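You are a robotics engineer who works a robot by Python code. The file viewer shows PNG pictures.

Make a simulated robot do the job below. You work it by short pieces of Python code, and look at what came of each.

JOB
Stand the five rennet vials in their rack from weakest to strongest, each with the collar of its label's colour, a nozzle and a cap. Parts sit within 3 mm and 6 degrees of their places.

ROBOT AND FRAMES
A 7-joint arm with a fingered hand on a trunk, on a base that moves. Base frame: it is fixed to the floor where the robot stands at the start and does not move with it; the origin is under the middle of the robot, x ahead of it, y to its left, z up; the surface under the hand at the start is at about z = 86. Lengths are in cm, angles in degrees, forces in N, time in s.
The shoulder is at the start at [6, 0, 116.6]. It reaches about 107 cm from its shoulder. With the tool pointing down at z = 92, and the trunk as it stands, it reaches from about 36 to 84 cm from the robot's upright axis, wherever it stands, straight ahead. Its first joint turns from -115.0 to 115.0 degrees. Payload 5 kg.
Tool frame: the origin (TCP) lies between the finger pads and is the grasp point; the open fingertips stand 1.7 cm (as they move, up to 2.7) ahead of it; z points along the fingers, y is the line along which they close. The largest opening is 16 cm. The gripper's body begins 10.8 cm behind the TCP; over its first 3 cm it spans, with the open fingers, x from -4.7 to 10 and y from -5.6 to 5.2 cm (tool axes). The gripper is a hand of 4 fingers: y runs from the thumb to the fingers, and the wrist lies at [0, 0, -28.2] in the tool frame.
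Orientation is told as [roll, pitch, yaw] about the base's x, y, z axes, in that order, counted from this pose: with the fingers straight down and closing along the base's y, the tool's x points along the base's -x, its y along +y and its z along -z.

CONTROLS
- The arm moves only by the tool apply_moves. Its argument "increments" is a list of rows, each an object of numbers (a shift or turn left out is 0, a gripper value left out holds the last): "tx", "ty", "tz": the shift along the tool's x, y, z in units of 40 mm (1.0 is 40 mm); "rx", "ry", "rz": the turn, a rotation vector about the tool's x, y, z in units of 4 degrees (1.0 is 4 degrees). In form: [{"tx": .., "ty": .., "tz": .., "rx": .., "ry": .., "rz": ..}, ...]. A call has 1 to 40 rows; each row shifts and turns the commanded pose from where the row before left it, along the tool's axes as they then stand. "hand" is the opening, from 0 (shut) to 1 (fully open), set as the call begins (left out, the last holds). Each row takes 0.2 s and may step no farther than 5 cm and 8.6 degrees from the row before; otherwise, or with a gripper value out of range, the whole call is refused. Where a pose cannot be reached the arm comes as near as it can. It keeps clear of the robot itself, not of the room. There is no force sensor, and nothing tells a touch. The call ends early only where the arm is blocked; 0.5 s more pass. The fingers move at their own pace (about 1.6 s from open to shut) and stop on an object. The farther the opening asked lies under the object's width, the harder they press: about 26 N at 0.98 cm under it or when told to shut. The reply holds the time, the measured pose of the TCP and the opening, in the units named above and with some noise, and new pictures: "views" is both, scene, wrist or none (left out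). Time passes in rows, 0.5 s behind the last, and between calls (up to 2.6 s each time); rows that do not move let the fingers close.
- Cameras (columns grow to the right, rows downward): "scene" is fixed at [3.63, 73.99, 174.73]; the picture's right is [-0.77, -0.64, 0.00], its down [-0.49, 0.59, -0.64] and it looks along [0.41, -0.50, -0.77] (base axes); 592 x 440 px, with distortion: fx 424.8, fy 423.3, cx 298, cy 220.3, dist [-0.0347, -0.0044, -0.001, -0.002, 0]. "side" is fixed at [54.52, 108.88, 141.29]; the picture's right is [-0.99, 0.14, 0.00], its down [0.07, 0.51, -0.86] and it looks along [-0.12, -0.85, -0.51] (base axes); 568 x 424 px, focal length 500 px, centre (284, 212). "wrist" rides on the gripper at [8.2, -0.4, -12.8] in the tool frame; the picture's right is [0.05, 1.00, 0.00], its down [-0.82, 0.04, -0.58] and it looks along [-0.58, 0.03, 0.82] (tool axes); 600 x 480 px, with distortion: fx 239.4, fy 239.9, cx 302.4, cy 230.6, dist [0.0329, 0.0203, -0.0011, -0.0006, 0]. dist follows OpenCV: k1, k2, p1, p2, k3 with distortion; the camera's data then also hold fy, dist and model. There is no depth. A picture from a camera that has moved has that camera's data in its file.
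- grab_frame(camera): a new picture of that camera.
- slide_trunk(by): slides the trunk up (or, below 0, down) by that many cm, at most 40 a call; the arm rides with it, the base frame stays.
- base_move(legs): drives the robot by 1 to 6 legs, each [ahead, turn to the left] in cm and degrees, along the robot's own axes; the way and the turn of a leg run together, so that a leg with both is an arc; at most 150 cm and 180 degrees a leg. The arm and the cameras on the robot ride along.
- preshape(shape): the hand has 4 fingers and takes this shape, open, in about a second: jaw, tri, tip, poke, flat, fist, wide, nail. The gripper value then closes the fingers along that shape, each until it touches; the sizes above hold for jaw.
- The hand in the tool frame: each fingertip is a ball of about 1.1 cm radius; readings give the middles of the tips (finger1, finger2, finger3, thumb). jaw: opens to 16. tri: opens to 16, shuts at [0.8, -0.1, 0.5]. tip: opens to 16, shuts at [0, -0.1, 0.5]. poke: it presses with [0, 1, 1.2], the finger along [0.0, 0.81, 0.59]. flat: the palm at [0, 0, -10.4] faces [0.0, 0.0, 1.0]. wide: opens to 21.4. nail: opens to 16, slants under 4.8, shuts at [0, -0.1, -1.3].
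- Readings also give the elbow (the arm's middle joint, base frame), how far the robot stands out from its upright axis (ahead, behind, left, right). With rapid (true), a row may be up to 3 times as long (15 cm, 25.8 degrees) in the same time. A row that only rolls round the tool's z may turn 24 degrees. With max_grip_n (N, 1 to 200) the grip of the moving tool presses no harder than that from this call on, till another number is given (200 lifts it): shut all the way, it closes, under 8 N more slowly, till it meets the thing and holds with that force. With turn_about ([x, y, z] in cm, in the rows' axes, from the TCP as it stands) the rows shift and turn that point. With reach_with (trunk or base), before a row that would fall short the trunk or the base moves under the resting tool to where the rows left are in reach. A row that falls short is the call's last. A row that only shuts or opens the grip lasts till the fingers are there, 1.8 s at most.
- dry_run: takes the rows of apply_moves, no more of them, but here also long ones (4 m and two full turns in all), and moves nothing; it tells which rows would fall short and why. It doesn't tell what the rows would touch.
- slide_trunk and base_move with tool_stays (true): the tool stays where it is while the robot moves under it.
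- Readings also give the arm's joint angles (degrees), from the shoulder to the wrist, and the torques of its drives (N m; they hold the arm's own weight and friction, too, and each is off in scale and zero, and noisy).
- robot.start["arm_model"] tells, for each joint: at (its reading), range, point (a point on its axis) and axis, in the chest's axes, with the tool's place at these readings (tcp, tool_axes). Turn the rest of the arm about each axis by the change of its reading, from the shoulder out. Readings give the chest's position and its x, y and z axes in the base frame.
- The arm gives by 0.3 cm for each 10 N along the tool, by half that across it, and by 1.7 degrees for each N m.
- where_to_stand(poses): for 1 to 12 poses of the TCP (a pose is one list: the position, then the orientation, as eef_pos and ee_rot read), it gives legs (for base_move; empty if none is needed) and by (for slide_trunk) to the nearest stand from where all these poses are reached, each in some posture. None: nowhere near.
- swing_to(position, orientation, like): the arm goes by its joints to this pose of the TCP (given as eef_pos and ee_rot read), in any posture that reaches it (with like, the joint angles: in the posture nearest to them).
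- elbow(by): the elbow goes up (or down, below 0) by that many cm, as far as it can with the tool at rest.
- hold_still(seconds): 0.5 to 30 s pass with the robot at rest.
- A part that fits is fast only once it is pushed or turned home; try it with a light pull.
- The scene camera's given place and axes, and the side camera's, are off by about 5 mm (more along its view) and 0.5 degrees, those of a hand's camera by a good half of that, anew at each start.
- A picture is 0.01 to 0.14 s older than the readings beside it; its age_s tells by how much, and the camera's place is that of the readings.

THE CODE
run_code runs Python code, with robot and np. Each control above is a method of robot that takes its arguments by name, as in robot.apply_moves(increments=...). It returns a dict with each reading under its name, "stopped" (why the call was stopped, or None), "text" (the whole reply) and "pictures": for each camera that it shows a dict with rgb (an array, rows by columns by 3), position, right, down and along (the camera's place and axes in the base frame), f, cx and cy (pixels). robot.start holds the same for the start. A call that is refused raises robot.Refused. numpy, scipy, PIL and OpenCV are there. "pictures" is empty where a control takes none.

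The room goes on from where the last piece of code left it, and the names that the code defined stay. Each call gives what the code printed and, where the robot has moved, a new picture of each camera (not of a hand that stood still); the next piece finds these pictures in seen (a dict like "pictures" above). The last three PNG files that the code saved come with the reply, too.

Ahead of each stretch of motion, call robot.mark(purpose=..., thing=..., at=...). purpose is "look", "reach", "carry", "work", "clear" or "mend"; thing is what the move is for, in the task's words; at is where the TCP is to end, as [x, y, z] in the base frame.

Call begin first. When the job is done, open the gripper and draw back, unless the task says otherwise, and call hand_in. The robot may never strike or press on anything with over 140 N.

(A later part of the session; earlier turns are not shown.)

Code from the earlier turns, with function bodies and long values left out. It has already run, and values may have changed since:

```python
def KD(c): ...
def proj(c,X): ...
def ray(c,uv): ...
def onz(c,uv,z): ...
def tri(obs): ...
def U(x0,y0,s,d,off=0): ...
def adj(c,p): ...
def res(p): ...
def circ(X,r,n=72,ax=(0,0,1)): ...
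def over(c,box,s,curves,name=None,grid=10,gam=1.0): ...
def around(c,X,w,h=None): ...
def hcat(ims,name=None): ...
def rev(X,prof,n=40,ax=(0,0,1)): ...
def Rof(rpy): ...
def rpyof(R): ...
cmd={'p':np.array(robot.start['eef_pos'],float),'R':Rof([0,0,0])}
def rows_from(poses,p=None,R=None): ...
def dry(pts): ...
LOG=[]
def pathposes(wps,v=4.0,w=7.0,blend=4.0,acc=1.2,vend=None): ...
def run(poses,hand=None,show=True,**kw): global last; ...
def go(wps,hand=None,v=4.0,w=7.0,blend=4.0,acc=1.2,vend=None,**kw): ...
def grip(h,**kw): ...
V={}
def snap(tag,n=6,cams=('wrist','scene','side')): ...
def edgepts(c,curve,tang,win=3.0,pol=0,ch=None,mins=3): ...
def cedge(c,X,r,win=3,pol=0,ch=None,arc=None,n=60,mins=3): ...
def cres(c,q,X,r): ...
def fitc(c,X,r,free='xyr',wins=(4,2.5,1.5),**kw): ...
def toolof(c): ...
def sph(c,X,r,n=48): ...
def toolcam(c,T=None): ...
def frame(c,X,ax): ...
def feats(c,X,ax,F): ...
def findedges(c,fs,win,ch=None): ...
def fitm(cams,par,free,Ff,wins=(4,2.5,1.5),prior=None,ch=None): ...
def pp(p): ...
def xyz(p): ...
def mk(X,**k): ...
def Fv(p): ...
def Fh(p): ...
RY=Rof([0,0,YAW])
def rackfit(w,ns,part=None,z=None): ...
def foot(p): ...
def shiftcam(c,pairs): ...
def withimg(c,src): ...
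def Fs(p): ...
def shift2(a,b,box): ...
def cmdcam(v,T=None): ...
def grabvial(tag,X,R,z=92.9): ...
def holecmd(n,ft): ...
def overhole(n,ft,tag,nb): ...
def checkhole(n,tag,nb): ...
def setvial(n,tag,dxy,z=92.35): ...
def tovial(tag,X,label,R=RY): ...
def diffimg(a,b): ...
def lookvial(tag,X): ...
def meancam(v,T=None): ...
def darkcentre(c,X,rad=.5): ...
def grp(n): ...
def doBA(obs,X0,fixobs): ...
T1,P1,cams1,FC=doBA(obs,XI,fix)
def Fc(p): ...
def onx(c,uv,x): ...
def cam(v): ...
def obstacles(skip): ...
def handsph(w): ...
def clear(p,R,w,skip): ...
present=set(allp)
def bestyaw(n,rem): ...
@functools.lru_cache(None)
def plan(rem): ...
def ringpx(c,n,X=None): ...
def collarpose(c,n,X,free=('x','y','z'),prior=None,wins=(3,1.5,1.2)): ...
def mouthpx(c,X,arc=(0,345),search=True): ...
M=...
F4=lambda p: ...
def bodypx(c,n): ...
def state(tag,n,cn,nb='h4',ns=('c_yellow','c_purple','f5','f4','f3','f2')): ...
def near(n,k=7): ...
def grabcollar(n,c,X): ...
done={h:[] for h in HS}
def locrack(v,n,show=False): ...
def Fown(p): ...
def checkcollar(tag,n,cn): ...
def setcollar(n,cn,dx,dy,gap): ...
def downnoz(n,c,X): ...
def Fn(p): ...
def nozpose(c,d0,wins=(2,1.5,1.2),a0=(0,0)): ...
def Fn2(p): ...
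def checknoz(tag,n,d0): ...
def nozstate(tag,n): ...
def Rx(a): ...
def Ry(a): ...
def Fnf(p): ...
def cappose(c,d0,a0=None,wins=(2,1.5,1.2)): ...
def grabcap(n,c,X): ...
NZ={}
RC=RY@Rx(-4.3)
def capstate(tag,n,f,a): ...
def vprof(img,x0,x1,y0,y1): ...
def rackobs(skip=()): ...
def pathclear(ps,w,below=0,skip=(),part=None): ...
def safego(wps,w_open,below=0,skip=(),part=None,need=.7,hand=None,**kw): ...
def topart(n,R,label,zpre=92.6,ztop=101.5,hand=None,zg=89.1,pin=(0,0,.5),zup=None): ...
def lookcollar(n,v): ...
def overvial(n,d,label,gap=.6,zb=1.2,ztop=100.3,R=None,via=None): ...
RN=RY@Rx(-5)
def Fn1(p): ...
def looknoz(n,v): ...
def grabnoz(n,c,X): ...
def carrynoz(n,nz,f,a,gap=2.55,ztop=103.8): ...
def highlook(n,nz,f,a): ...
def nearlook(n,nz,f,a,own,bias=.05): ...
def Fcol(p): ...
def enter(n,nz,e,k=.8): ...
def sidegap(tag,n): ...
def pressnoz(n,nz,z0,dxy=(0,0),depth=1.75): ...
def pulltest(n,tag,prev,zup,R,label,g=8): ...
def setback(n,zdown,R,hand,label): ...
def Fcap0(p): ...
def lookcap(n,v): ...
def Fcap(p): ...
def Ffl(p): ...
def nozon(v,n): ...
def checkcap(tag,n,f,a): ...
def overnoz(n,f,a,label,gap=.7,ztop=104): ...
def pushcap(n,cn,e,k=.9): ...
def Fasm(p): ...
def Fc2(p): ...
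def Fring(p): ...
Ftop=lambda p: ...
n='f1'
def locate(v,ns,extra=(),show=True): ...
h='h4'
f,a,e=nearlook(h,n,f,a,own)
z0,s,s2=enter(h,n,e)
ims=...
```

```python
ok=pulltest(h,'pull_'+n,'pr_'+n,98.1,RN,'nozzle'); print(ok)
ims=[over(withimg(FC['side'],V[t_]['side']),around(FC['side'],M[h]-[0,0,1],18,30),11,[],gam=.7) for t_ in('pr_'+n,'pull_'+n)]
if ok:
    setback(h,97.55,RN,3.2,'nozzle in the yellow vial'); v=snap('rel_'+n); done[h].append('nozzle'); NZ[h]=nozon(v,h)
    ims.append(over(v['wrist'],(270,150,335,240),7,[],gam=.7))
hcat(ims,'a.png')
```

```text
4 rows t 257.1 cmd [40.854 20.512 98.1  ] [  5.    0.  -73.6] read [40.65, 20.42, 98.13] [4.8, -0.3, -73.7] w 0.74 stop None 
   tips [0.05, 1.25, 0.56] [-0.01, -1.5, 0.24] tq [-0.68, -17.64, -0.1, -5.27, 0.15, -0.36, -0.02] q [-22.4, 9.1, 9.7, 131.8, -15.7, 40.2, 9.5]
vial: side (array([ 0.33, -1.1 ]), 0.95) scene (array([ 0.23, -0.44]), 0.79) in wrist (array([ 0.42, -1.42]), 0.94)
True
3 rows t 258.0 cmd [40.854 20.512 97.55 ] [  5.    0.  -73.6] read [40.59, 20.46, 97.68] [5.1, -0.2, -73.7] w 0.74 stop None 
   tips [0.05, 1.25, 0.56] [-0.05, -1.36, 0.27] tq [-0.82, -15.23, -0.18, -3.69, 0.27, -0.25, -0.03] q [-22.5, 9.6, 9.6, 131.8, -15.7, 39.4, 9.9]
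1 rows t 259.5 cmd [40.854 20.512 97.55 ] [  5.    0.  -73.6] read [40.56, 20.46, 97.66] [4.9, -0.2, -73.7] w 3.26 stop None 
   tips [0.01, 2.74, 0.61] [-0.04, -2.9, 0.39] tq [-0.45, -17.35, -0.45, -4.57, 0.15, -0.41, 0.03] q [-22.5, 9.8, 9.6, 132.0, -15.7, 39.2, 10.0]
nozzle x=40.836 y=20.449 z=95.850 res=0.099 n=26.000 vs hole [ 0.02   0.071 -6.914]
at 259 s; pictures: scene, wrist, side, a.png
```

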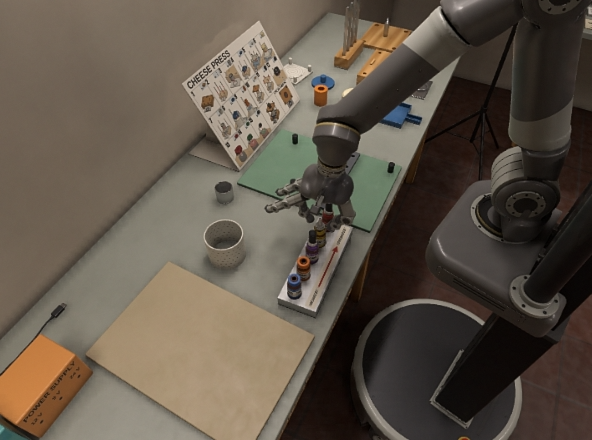

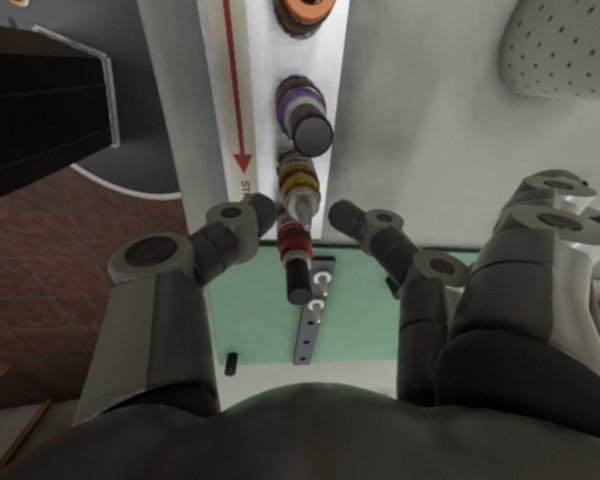

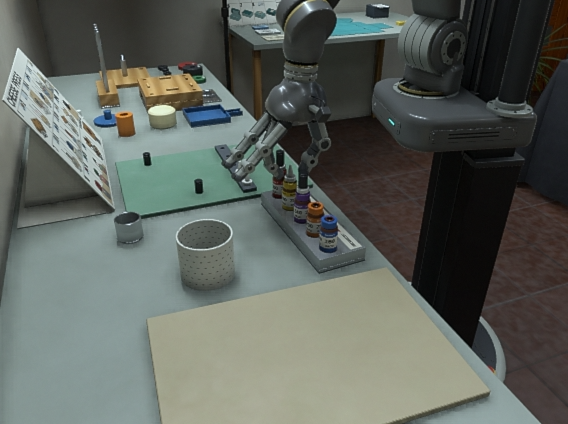

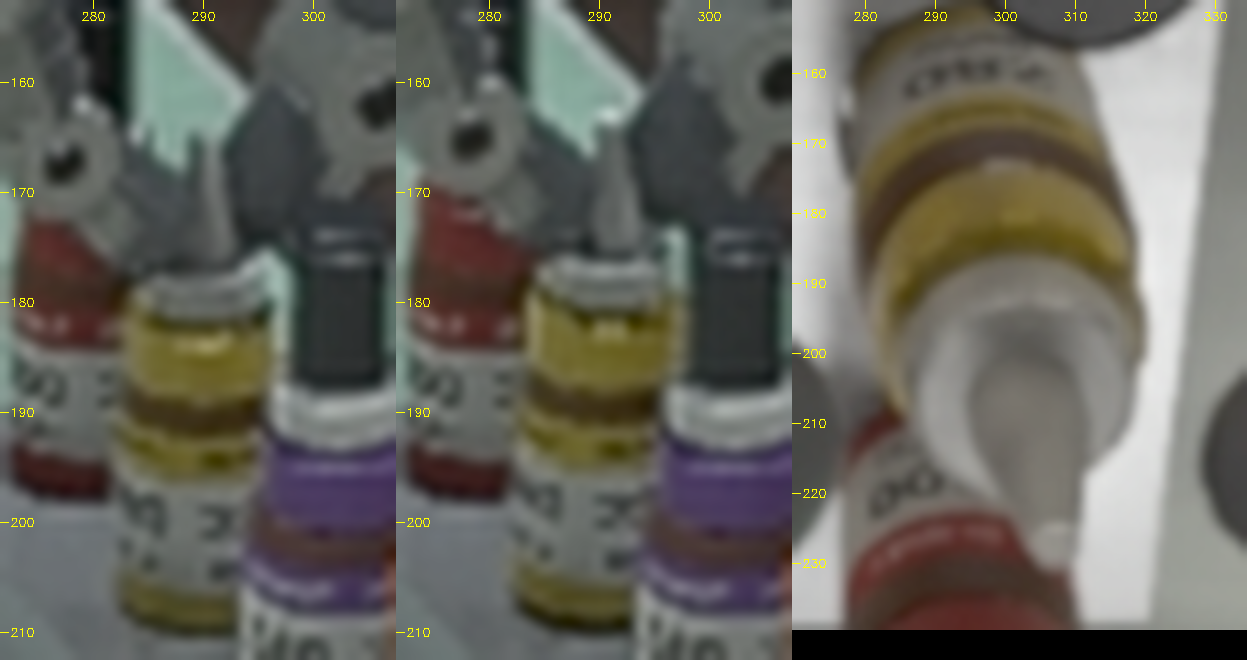

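```python
n='capC'
v=topart(n,RC,'cap',zpre=93.4,ztop=102,hand=3.3/16,zg=90.1,zup=104)
c,X=lookcap(n,v)
```

```text
clearance 1.0 [1.  1.  2.4 2.9 2.1 3.9 6.7 7.8 5.8 5.3 5.3 5.3 5.3]
13 rows t 262.6 cmd [59.643  8.288 93.3  ] [  4.3   0.  -73.6] read [59.38, 8.07, 93.19] [4.4, -0.3, -73.5] w 3.34 stop None 
   tips [0.01, 2.74, 0.61] [-0.04, -2.9, 0.39] tq [-0.9, -27.51, -0.71, -4.96, 0.26, -0.46, 0.04] q [-8.4, 29.9, 0.0, 108.4, -10.7, 43.3, -19.5]
tool [59.46   8.157 93.243] [  4.379  -0.156 -73.58 ] mean was [59.458  8.171 93.223] res [ 0.1 -0.1 -0.1  0.2]
x=59.589 y=8.466 z=90.159 res=0.388 n=41.000 moved [0.08 0.11 0.  ] [ 0.269 -0.025  3.09 ]
at 263 s; pictures: scene, wrist, side, a.png
```

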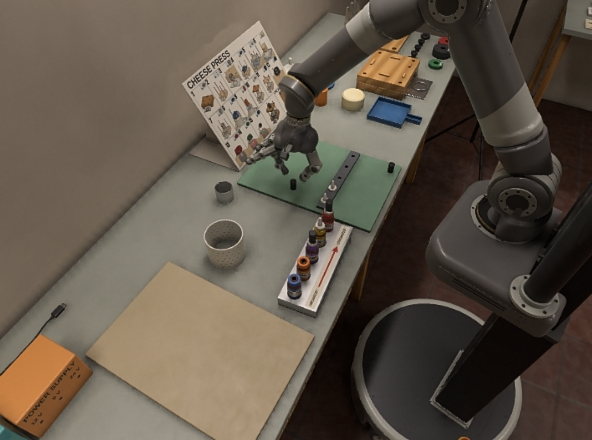

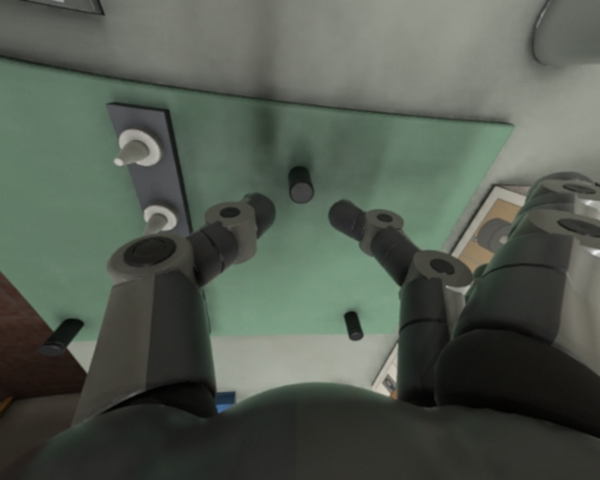

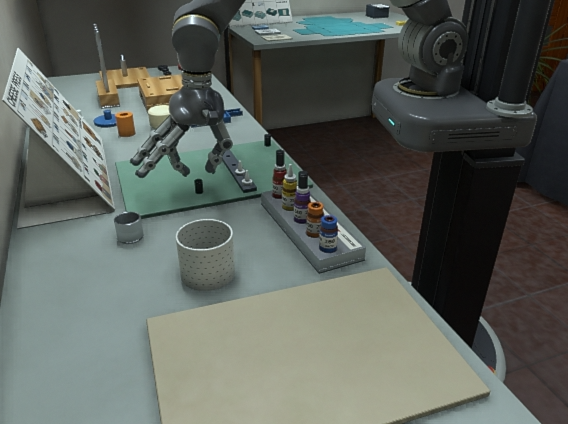

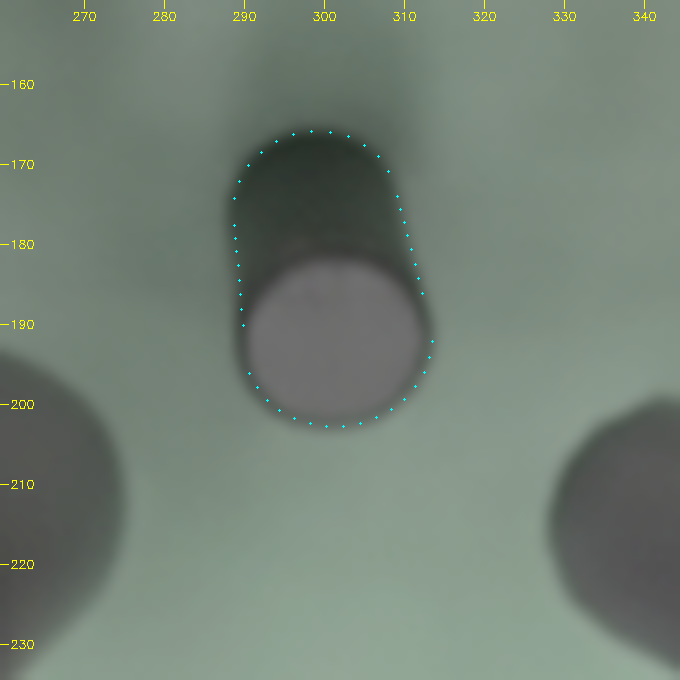

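```python
f,a=grabcap(n,c,X)
```

```text
6 rows t 264.0 cmd [59.754  8.592 90.117] [  4.3   0.  -73.6] read [59.62, 8.5, 90.17] [4.4, -0.3, -73.5] w 3.34 stop None 
   tips [0.01, 2.74, 0.61] [-0.08, -2.96, 0.41] tq [-0.4, -28.27, -0.48, -4.91, 0.25, -0.45, 0.01] q [-8.7, 33.4, 0.2, 108.4, -9.7, 39.2, -17.9]
tool [59.585  8.587 90.112] [  4.386  -0.152 -73.602] mean was [59.601  8.508 90.139] res [ 0.  -0.1]
before [-0.19  -0.043 -0.05 ] [-0.039  0.083 -0.996] 0.16
2 rows t 264.7 cmd [59.732  8.412 90.112] [  4.3   0.  -73.6] read [59.45, 8.4, 90.2] [4.4, -0.3, -73.5] w 3.34 stop None 
   tips [0.01, 2.74, 0.61] [-0.08, -2.96, 0.41] tq [-0.08, -29.3, -0.32, -4.51, 0.31, -0.45, -0.04] q [-8.5, 33.4, 0.2, 108.5, -9.6, 39.1, -18.2]
4 rows t 266.6 cmd [59.732  8.412 90.112] [  4.3   0.  -73.6] read [59.45, 8.4, 90.2] [4.4, -0.3, -73.5] w 1.52 stop None 
   tips [0.02, 1.78, 0.65] [-0.04, -1.75, 0.32] tq [-0.58, -28.67, -0.44, -4.59, 0.22, -0.41, 0.0] q [-8.5, 33.4, 0.2, 108.5, -9.6, 39.1, -18.2]
tool [59.598  8.397 90.096] [  4.366  -0.143 -73.594] mean was [59.558  8.373 90.132] res [ 0.1 -0.1]
held [-0.109  0.193 -0.048] [-0.047  0.076 -0.996] 0.11 mouth [ 0.033 -0.036  2.94 ]
at 267 s; pictures: scene, wrist, side, a.png
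```

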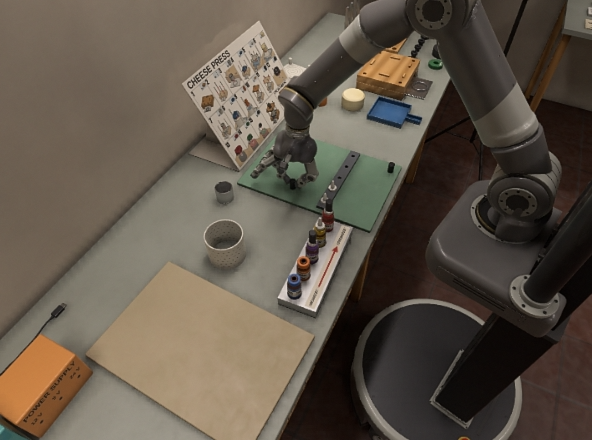

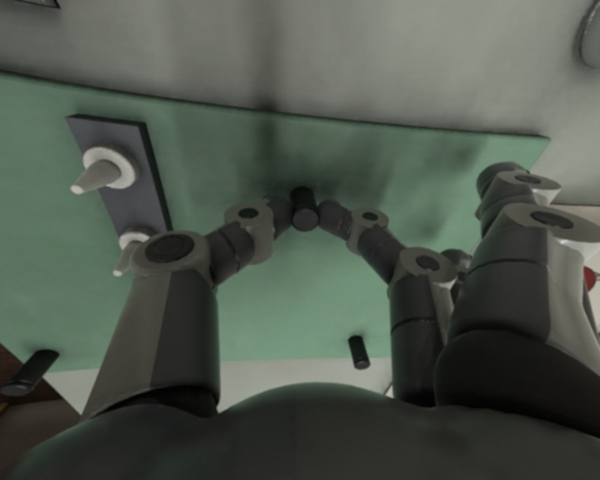

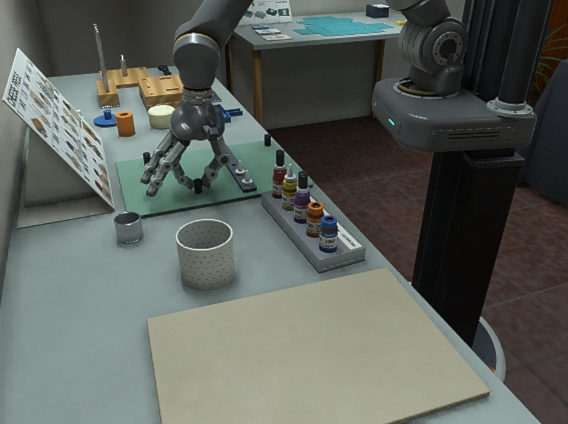

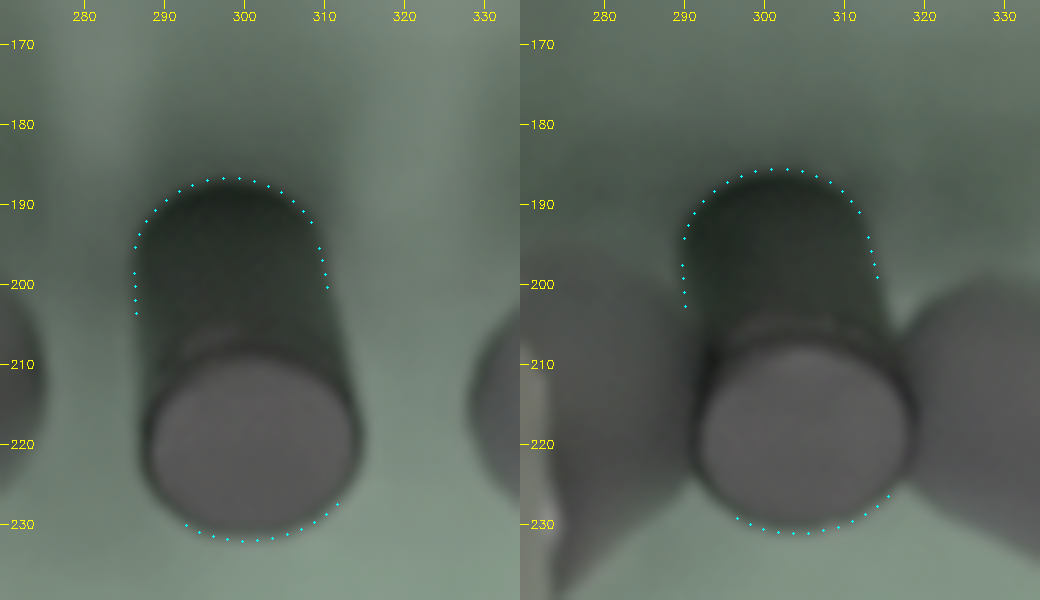

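```python
present.discard(n)
overnoz(h,f,a,'cap to the yellow vial')
c,f,a,e=checkcap('nr_'+n,h,f,a)
```

```text
clearance 3.4 [3.9 5.1 5.1 5.4 6.6 9.1 7.3 4.8 3.7 3.4 3.6 4.  3.8 3.5 3.4]
15 rows t 269.9 cmd [ 40.779  20.345 101.954] [  4.3   0.  -73.6] read [40.58, 20.26, 102.07] [4.4, 0.1, -73.6] w 1.52 stop None 
   tips [0.02, 1.78, 0.65] [-0.04, -1.75, 0.32] tq [-0.72, -17.0, -0.39, -5.21, 0.26, -0.44, -0.01] q [-23.8, 4.8, 7.7, 129.6, -15.2, 48.3, 4.3]
cap [-0.085  0.283 -0.041] [-0.033  0.11  -0.993] 0.13 level axis [-0.034  0.034 -0.999] | nozzle moved [0.014 0.008 0.   ] 0.08 | tip - cap mouth (level) [0.077 0.036 0.639]
at 270 s; pictures: scene, wrist, side, a.png
```

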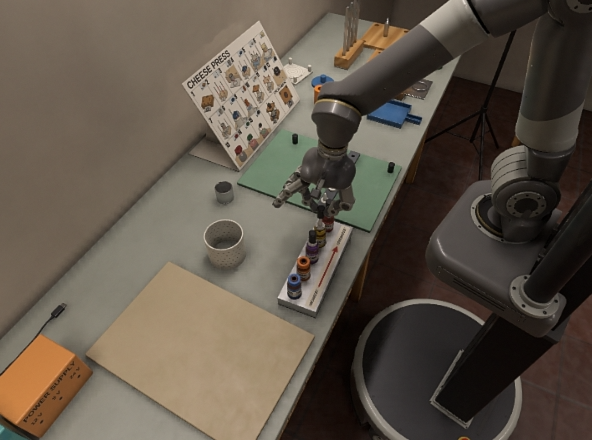

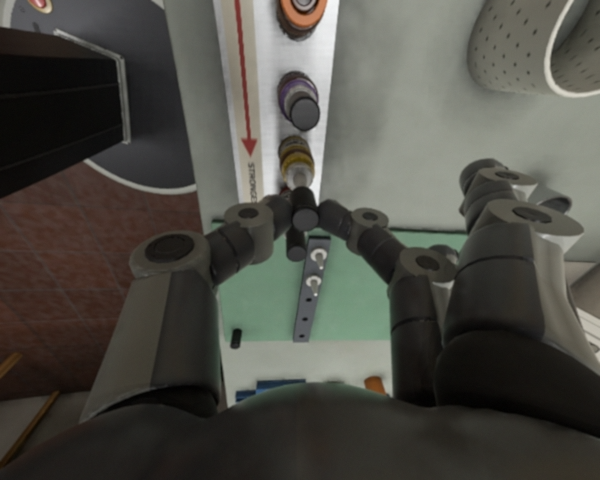

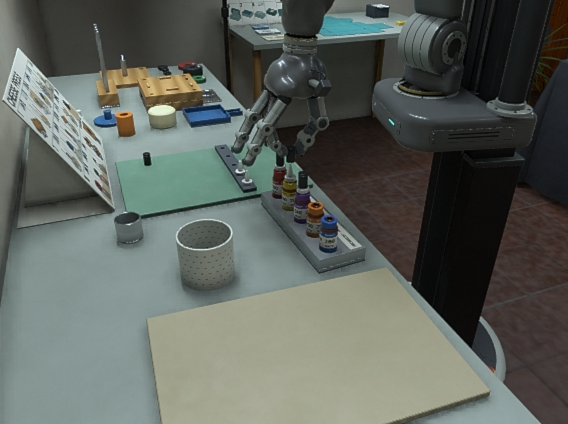

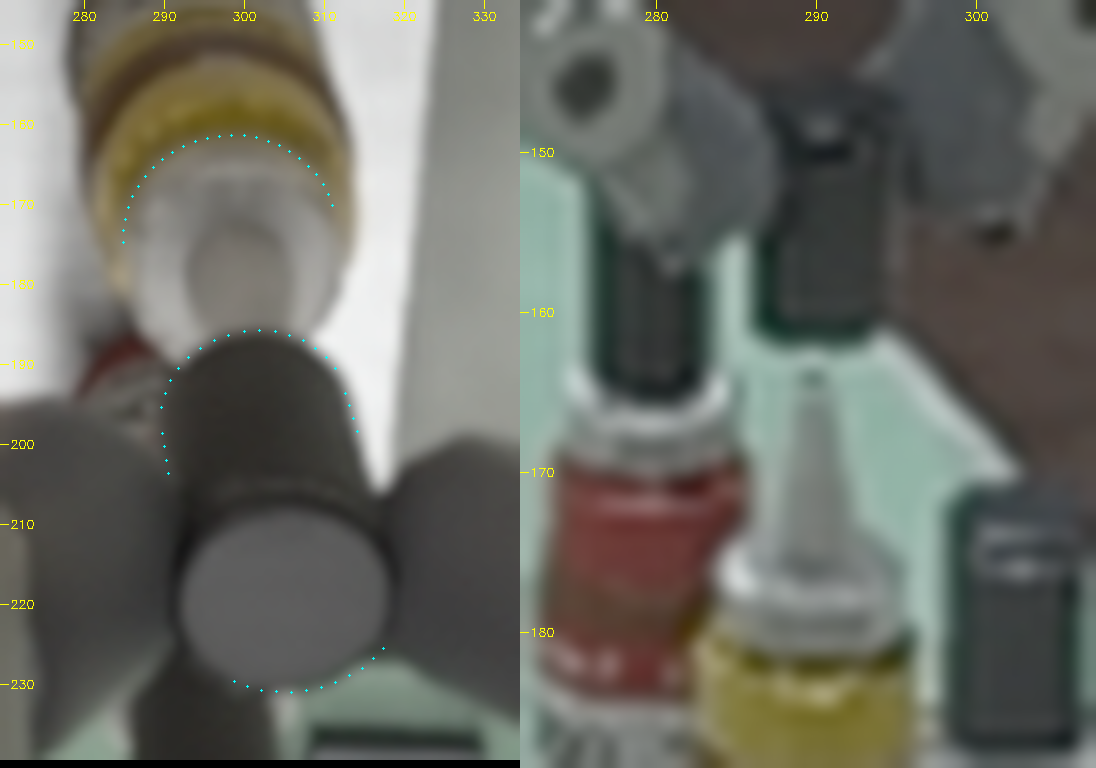

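```python
z0=pushcap(h,n,e); print(z0)
```

```text
7 rows t 271.6 cmd [40.79  20.421 98.965] [  4.3   0.  -73.6] read [40.49, 20.4, 98.94] [4.4, 0.1, -73.6] w 1.49 stop None 
   tips [0.0, 1.7, 0.51] [-0.04, -1.75, 0.32] tq [-0.71, -16.37, -0.39, -4.43, 0.21, -0.37, -0.01] q [-24.0, 8.3, 7.7, 131.0, -14.7, 42.5, 7.0]
cap in hand (array([-0.22,  0.18]), 0.99)
6 rows t 273.2 cmd [40.79  20.421 97.815] [  4.3   0.  -73.6] read [40.61, 20.39, 98.66] [4.8, 0.1, -73.6] w 1.61 stop None 
   tips [0.0, 1.7, 0.51] [-0.01, -1.54, 0.31] tq [-0.98, -7.82, -0.31, -1.06, 0.24, -0.32, 0.0] q [-24.0, 8.7, 7.6, 131.2, -14.6, 41.5, 7.6]
read-cmd z 0.85 [17. 14. 35. 76. 81. 70. 63. 35. 50. 57.] cap in hand (array([1.8, 2.3]), 0.99)
101.31486013494616
at 273 s; pictures: scene, wrist, side, a.png
```

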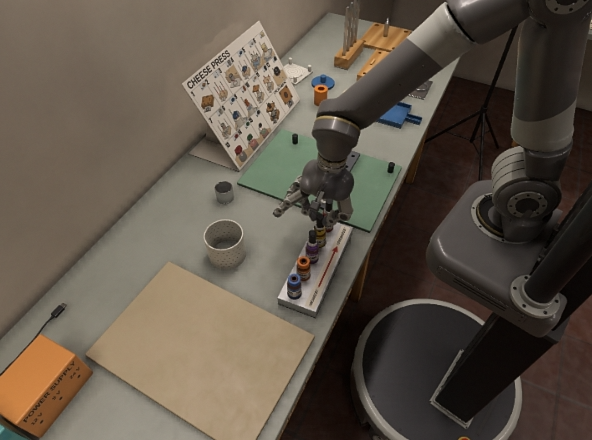

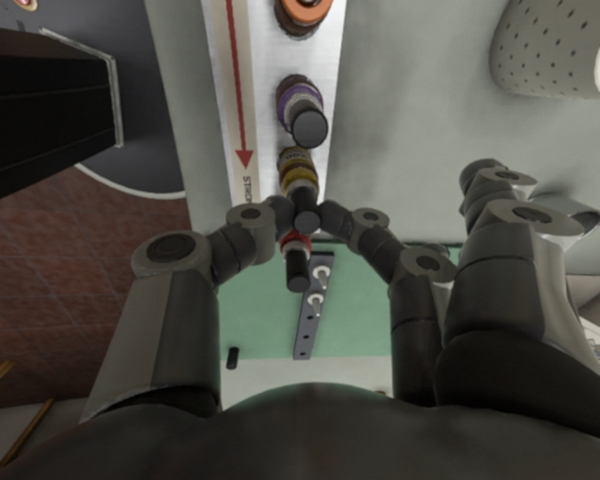

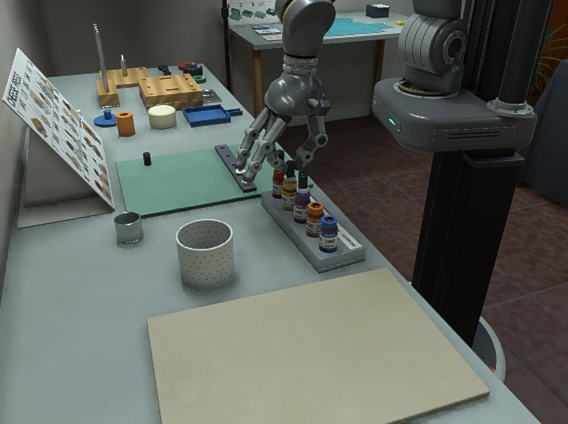

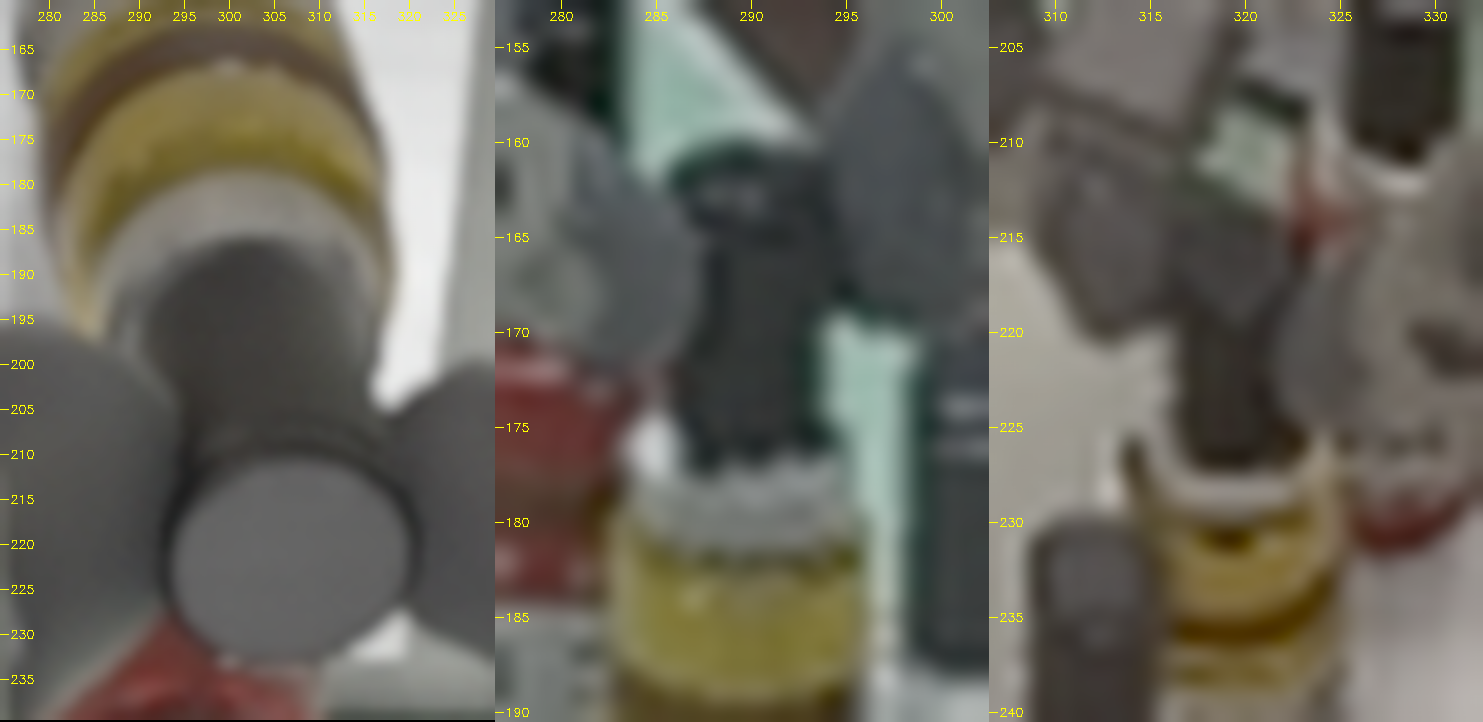

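```python
ok=pulltest(h,'pull_'+n,'pr_'+n,99.35,RC,'cap',g=10); print(ok)
ims=[over(withimg(FC['side'],V[t_]['side']),around(FC['side'],M[h],18,32),10,[],gam=.7) for t_ in('pr_'+n,'pull_'+n)]
if ok:
    setback(h,98.75,RC,3.4,'cap on the yellow vial'); v=snap('rel_'+n); done[h].append('cap')
    ims.append(over(v['wrist'],(270,150,335,240),7,[],gam=.7))
hcat(ims,'a.png')
```

```text
5 rows t 274.5 cmd [40.779 20.46  99.35 ] [  4.3   0.  -73.6] read [40.55, 20.34, 99.41] [4.4, 0.0, -73.5] w 1.45 stop None 
   tips [-0.04, 1.76, 0.63] [0.0, -1.67, 0.37] tq [-0.32, -16.85, -0.43, -5.33, 0.14, -0.35, -0.03] q [-23.9, 7.8, 7.7, 130.9, -14.8, 43.3, 6.7]
vial: side (array([ 0.2 , -1.77]), 0.93) scene (array([ 0.05, -0.7 ]), 0.81) in wrist (array([ 0.25, -0.86]), 0.95)
True
3 rows t 275.5 cmd [40.779 20.46  98.75 ] [  4.3   0.  -73.6] read [40.58, 20.38, 98.86] [4.3, 0.1, -73.7] w 1.45 stop None 
   tips [-0.04, 1.76, 0.63] [0.0, -1.67, 0.37] tq [-1.02, -15.23, -0.41, -4.03, 0.24, -0.22, 0.02] q [-24.0, 8.4, 7.7, 131.1, -14.7, 42.2, 7.3]
1 rows t 277.0 cmd [40.779 20.46  98.75 ] [  4.3   0.  -73.6] read [40.52, 20.48, 98.74] [4.5, -0.1, -73.6] w 3.47 stop None 
   tips [0.04, 2.73, 0.61] [0.04, -2.95, 0.38] tq [-0.53, -17.52, -0.43, -4.82, 0.21, -0.35, -0.01] q [-24.0, 8.6, 7.7, 131.2, -14.7, 42.0, 7.3]
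at 277 s; pictures: scene, wrist, side, a.png
```

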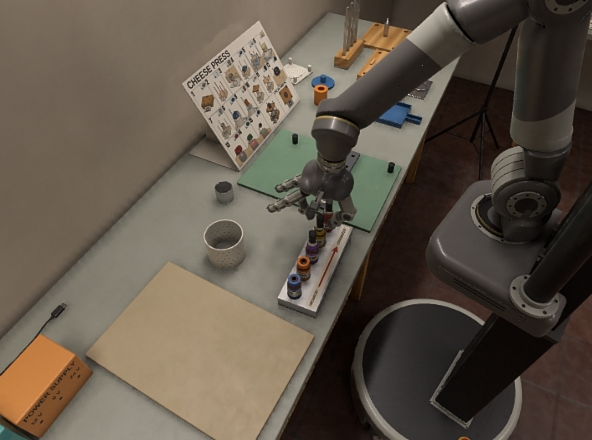

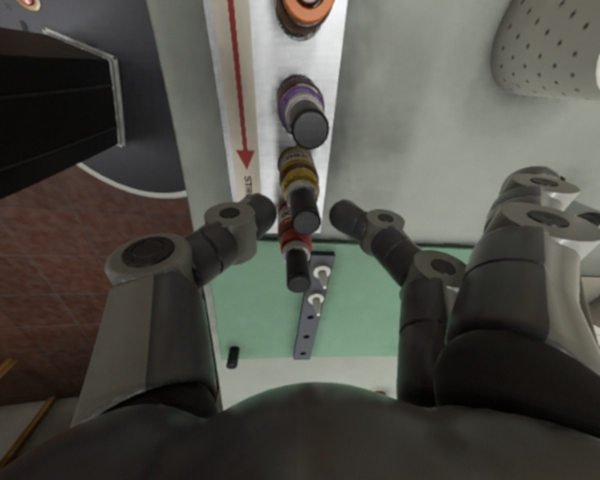

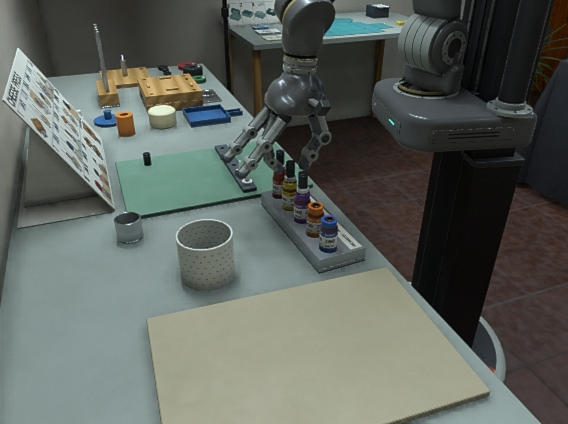

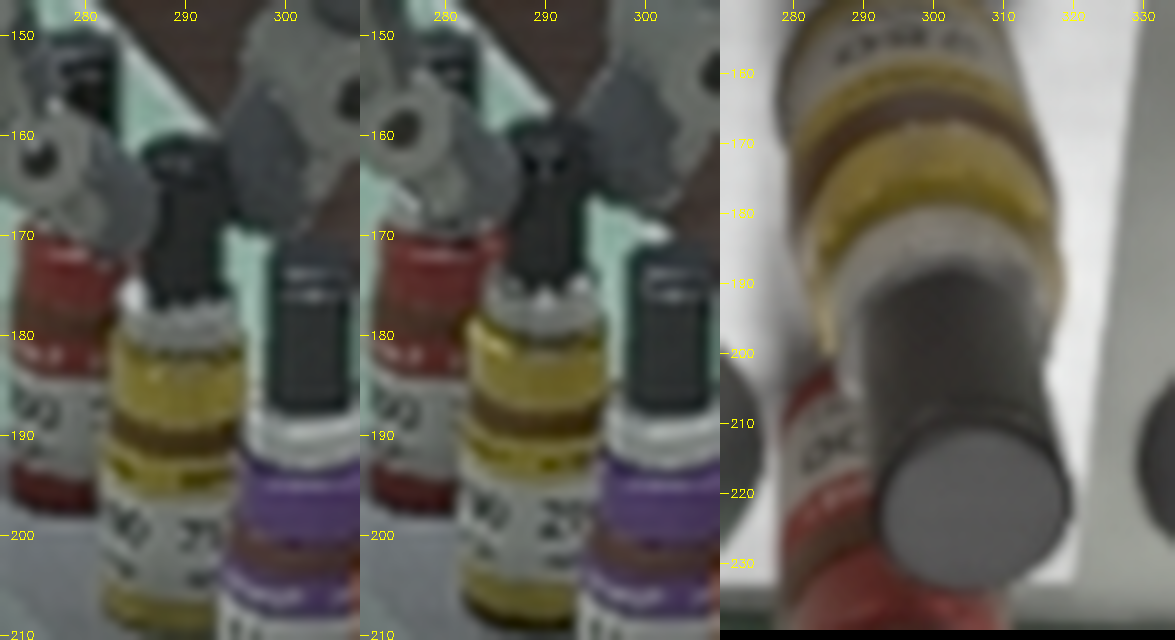

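```python
n='f4'
v=topart(n,RN,'nozzle',zpre=94.2,ztop=102,hand=None,zg=90.8,zup=104)
c,X=looknoz(n,v)
```

```text
clearance 1.2 [0.8 1.2 3.1 2.6 2.6 5.2 8.6 8.2 6.8 5.6 4.5 4.1]
12 rows t 279.7 cmd [50.092  2.366 94.1  ] [  5.    0.  -73.6] read [49.92, 2.43, 94.0] [5.0, 0.0, -73.5] w 3.5 stop None 
   tips [0.04, 2.73, 0.61] [0.04, -2.95, 0.38] tq [-0.28, -22.0, -0.63, -4.19, 0.29, -0.44, 0.03] q [-4.8, 18.2, -2.7, 126.8, -5.1, 35.0, -26.5]
tool [50.062  2.372 94.052] [  5.004  -0.001 -73.538] mean was [50.003  2.362 94.034] res [ 0.1  0.1  0.1 -0.1]
x=49.951 y=2.445 z=88.983 rt=0.200 res=0.096 n=40.000 moved [-0.01  0.01  0.  ] level [ 0.102 -0.086  5.069]
at 280 s; pictures: scene, wrist, side, a.png
```

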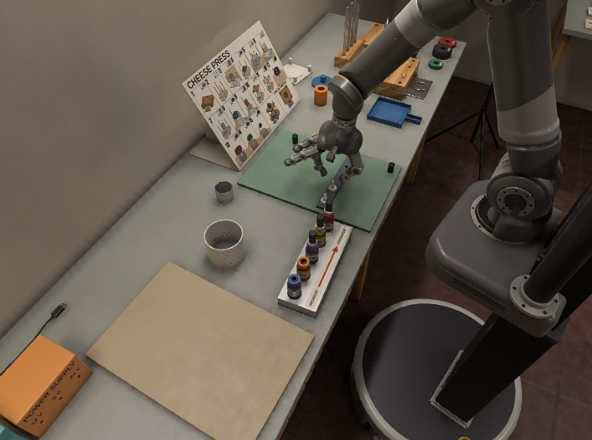

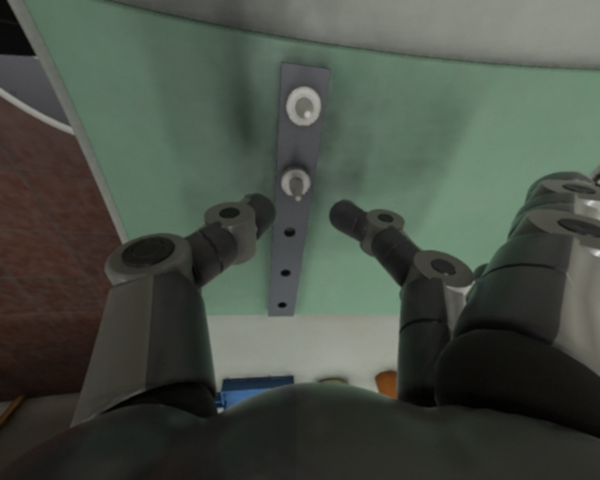

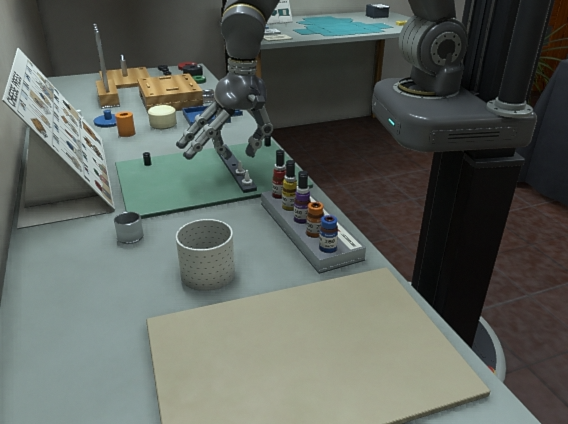

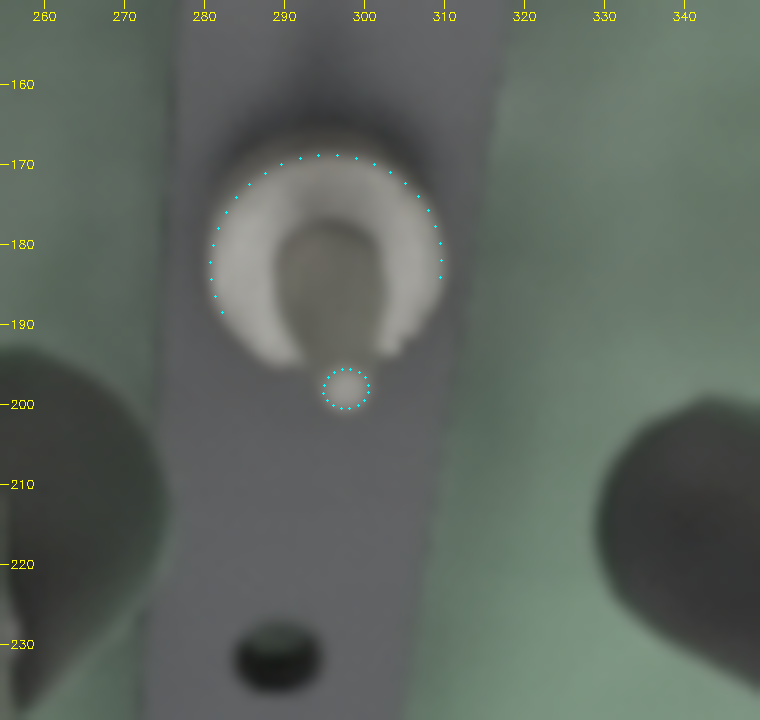

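```python
f,a=grabnoz(n,c,X)
```

```text
6 rows t 281.2 cmd [49.939  2.427 90.811] [  5.    0.  -73.6] read [49.71, 2.33, 90.95] [5.0, 0.0, -73.5] w 3.5 stop None 
   tips [0.04, 2.73, 0.61] [0.04, -2.95, 0.38] tq [-0.41, -22.43, -0.68, -3.67, 0.27, -0.47, 0.02] q [-4.3, 22.1, -2.1, 127.7, -3.0, 29.3, -25.6]
tool [49.864  2.382 90.863] [  5.022  -0.017 -73.515] mean was [49.824  2.366 90.857] res [-0.   0.   0.1 -0. ]
flange from pinch (level) [0.024 0.06  1.382]
3 rows t 283.7 cmd [49.939  2.427 90.811] [  5.    0.  -73.6] read [49.7, 2.33, 90.96] [5.0, 0.0, -73.5] w 0.62 stop None 
   tips [0.05, 1.13, 0.6] [0.01, -1.49, 0.43] tq [-0.57, -22.54, -0.71, -3.77, 0.26, -0.37, 0.0] q [-4.3, 22.1, -2.1, 127.7, -3.0, 29.3, -25.6]
tool [49.86   2.379 90.869] [  5.024  -0.021 -73.506] mean was [49.819  2.362 90.864] res [ 0.1 -0. ]
held [ 0.062 -0.115  1.883] [-0.024  0.078 -0.997] 0.07 32 plug [ 0.097 -0.225  3.299]
at 284 s; pictures: scene, wrist, side, a.png
```

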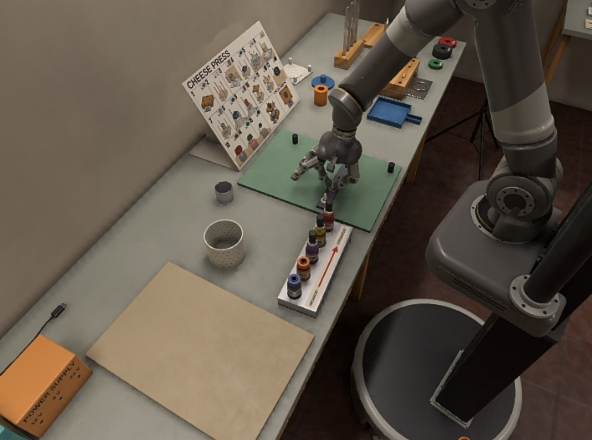

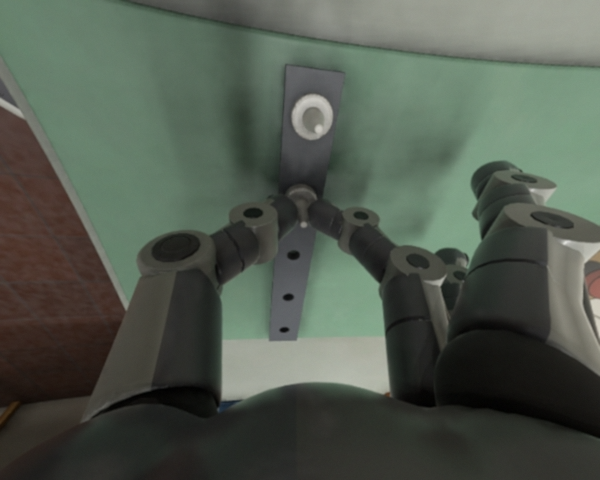

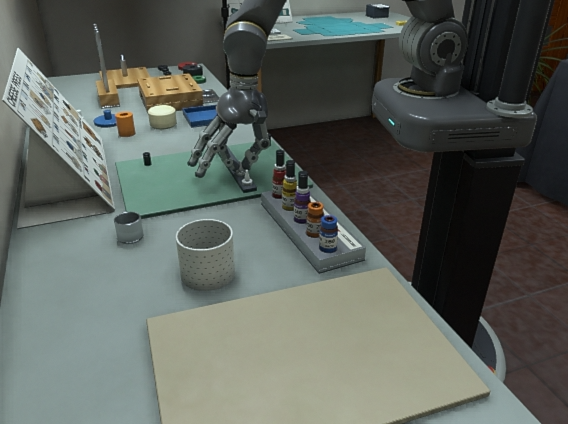

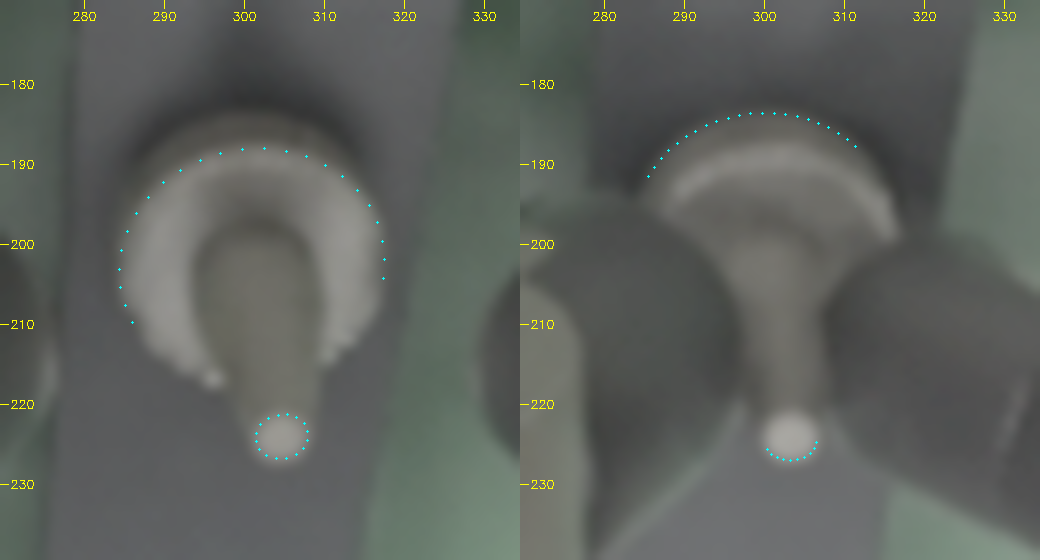

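```python
h='h2'
f,a,e,own,Mn=carrynoz(h,n,f,a,ztop=104.3); print(RY.T@(Mn-M[h]))
```

```text
clearance [1.8 3.5 5.4 7.4 8.9 6.2 3.3 2.4 2.2 2.7 2.1 2.7 3.3 3.3 3.1 3.1]
19 rows t 288.0 cmd [ 37.707  30.689 101.006] [  5.    0.  -73.6] read [37.55, 30.64, 100.89] [5.0, -0.1, -73.5] w 0.61 stop None 
   tips [0.05, 1.13, 0.6] [0.01, -1.49, 0.43] tq [-1.16, -18.81, 0.08, -5.35, 0.11, -0.48, 0.03] q [-31.8, 11.1, 15.0, 124.0, -20.9, 48.0, 23.5]
flange [ 0.066 -0.109  1.884] [-0.018  0.074 -0.997] 0.12 25 | mouth x=37.598 y=30.913 z=95.250 rb=0.526 res=0.052 n=31.000 | own-mouth [-0.006  0.022  0.   ] 0.13 | mouth - plug (level) [ 0.185 -0.002  2.353]
[ 0.098 -0.005  0.   ]
at 288 s; pictures: scene, wrist, side, a.png
```

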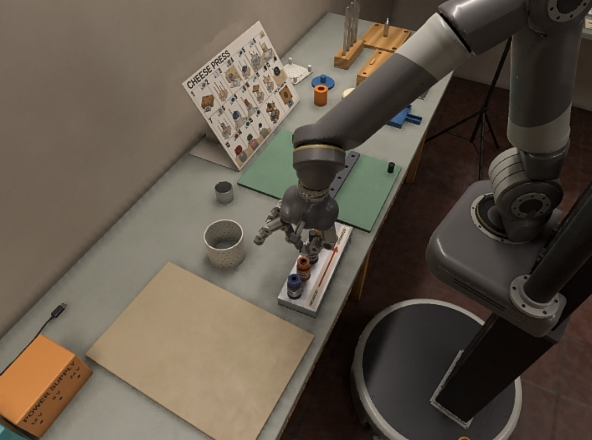

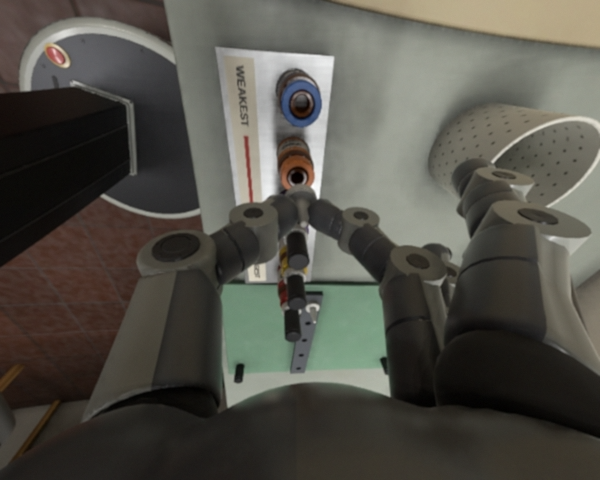

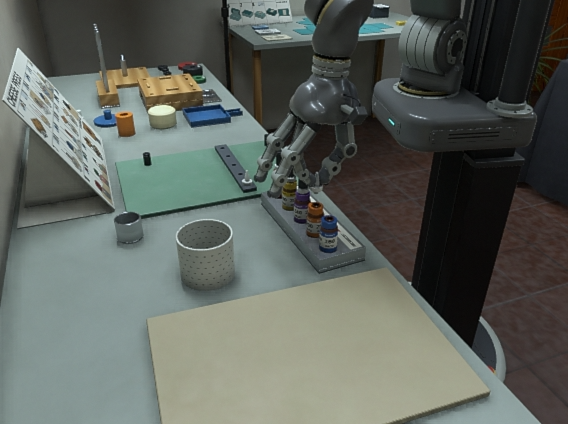

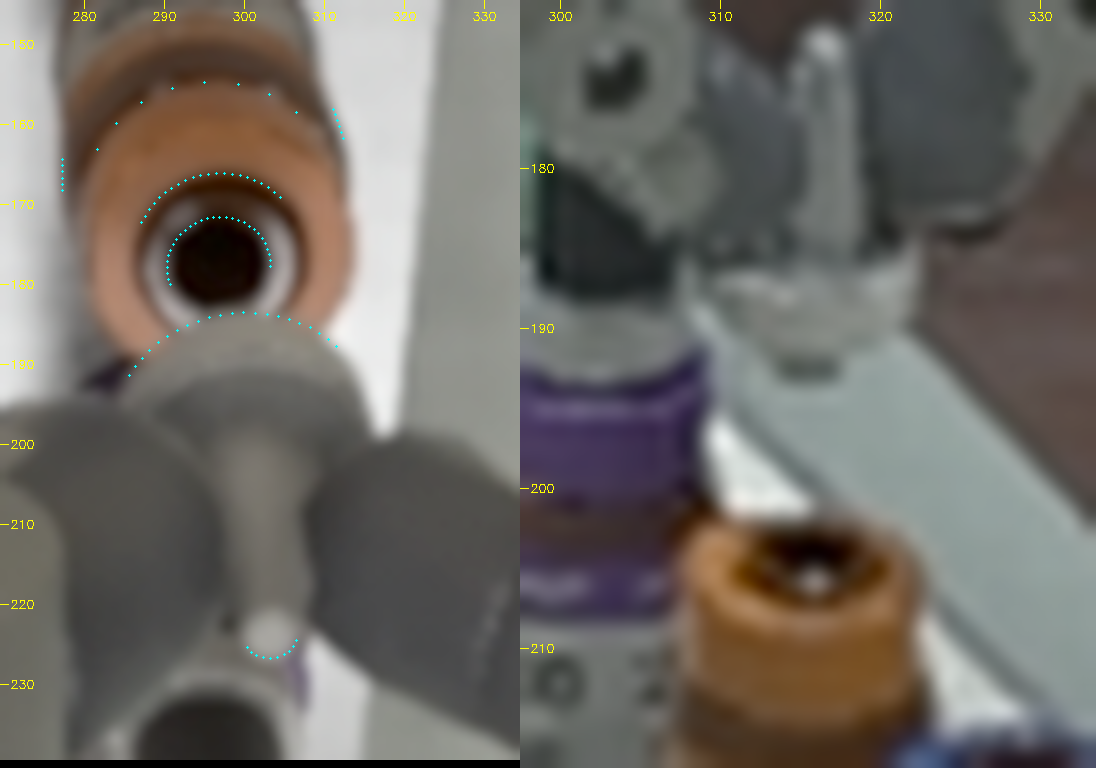

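```python
M[h]=Mn
go([(cmd['p']+RY@[.21,-.02,e[2]-.3],RN)],v=1.2,acc=.5,vend=.3)
f,a,e=nearlook(h,n,f,a,own)
```

```text
5 rows t 289.1 cmd [37.628 30.885 98.953] [  5.    0.  -73.6] read [37.62, 30.85, 98.96] [5.0, -0.1, -73.4] w 0.59 stop None 
   tips [0.01, 1.28, 0.62] [0.01, -1.49, 0.43] tq [-0.72, -20.18, 0.07, -5.07, 0.15, -0.43, 0.03] q [-32.6, 13.3, 14.7, 124.7, -21.4, 44.7, 26.0]
flange [ 0.104 -0.11   1.884] [-0.047  0.108 -0.993] 0.12 32 | own [37.667 30.767 95.25 ] 0.17 | mouth - plug (level) [-0.17   0.038  0.401]
at 289 s; pictures: scene, wrist, side, a.png
```

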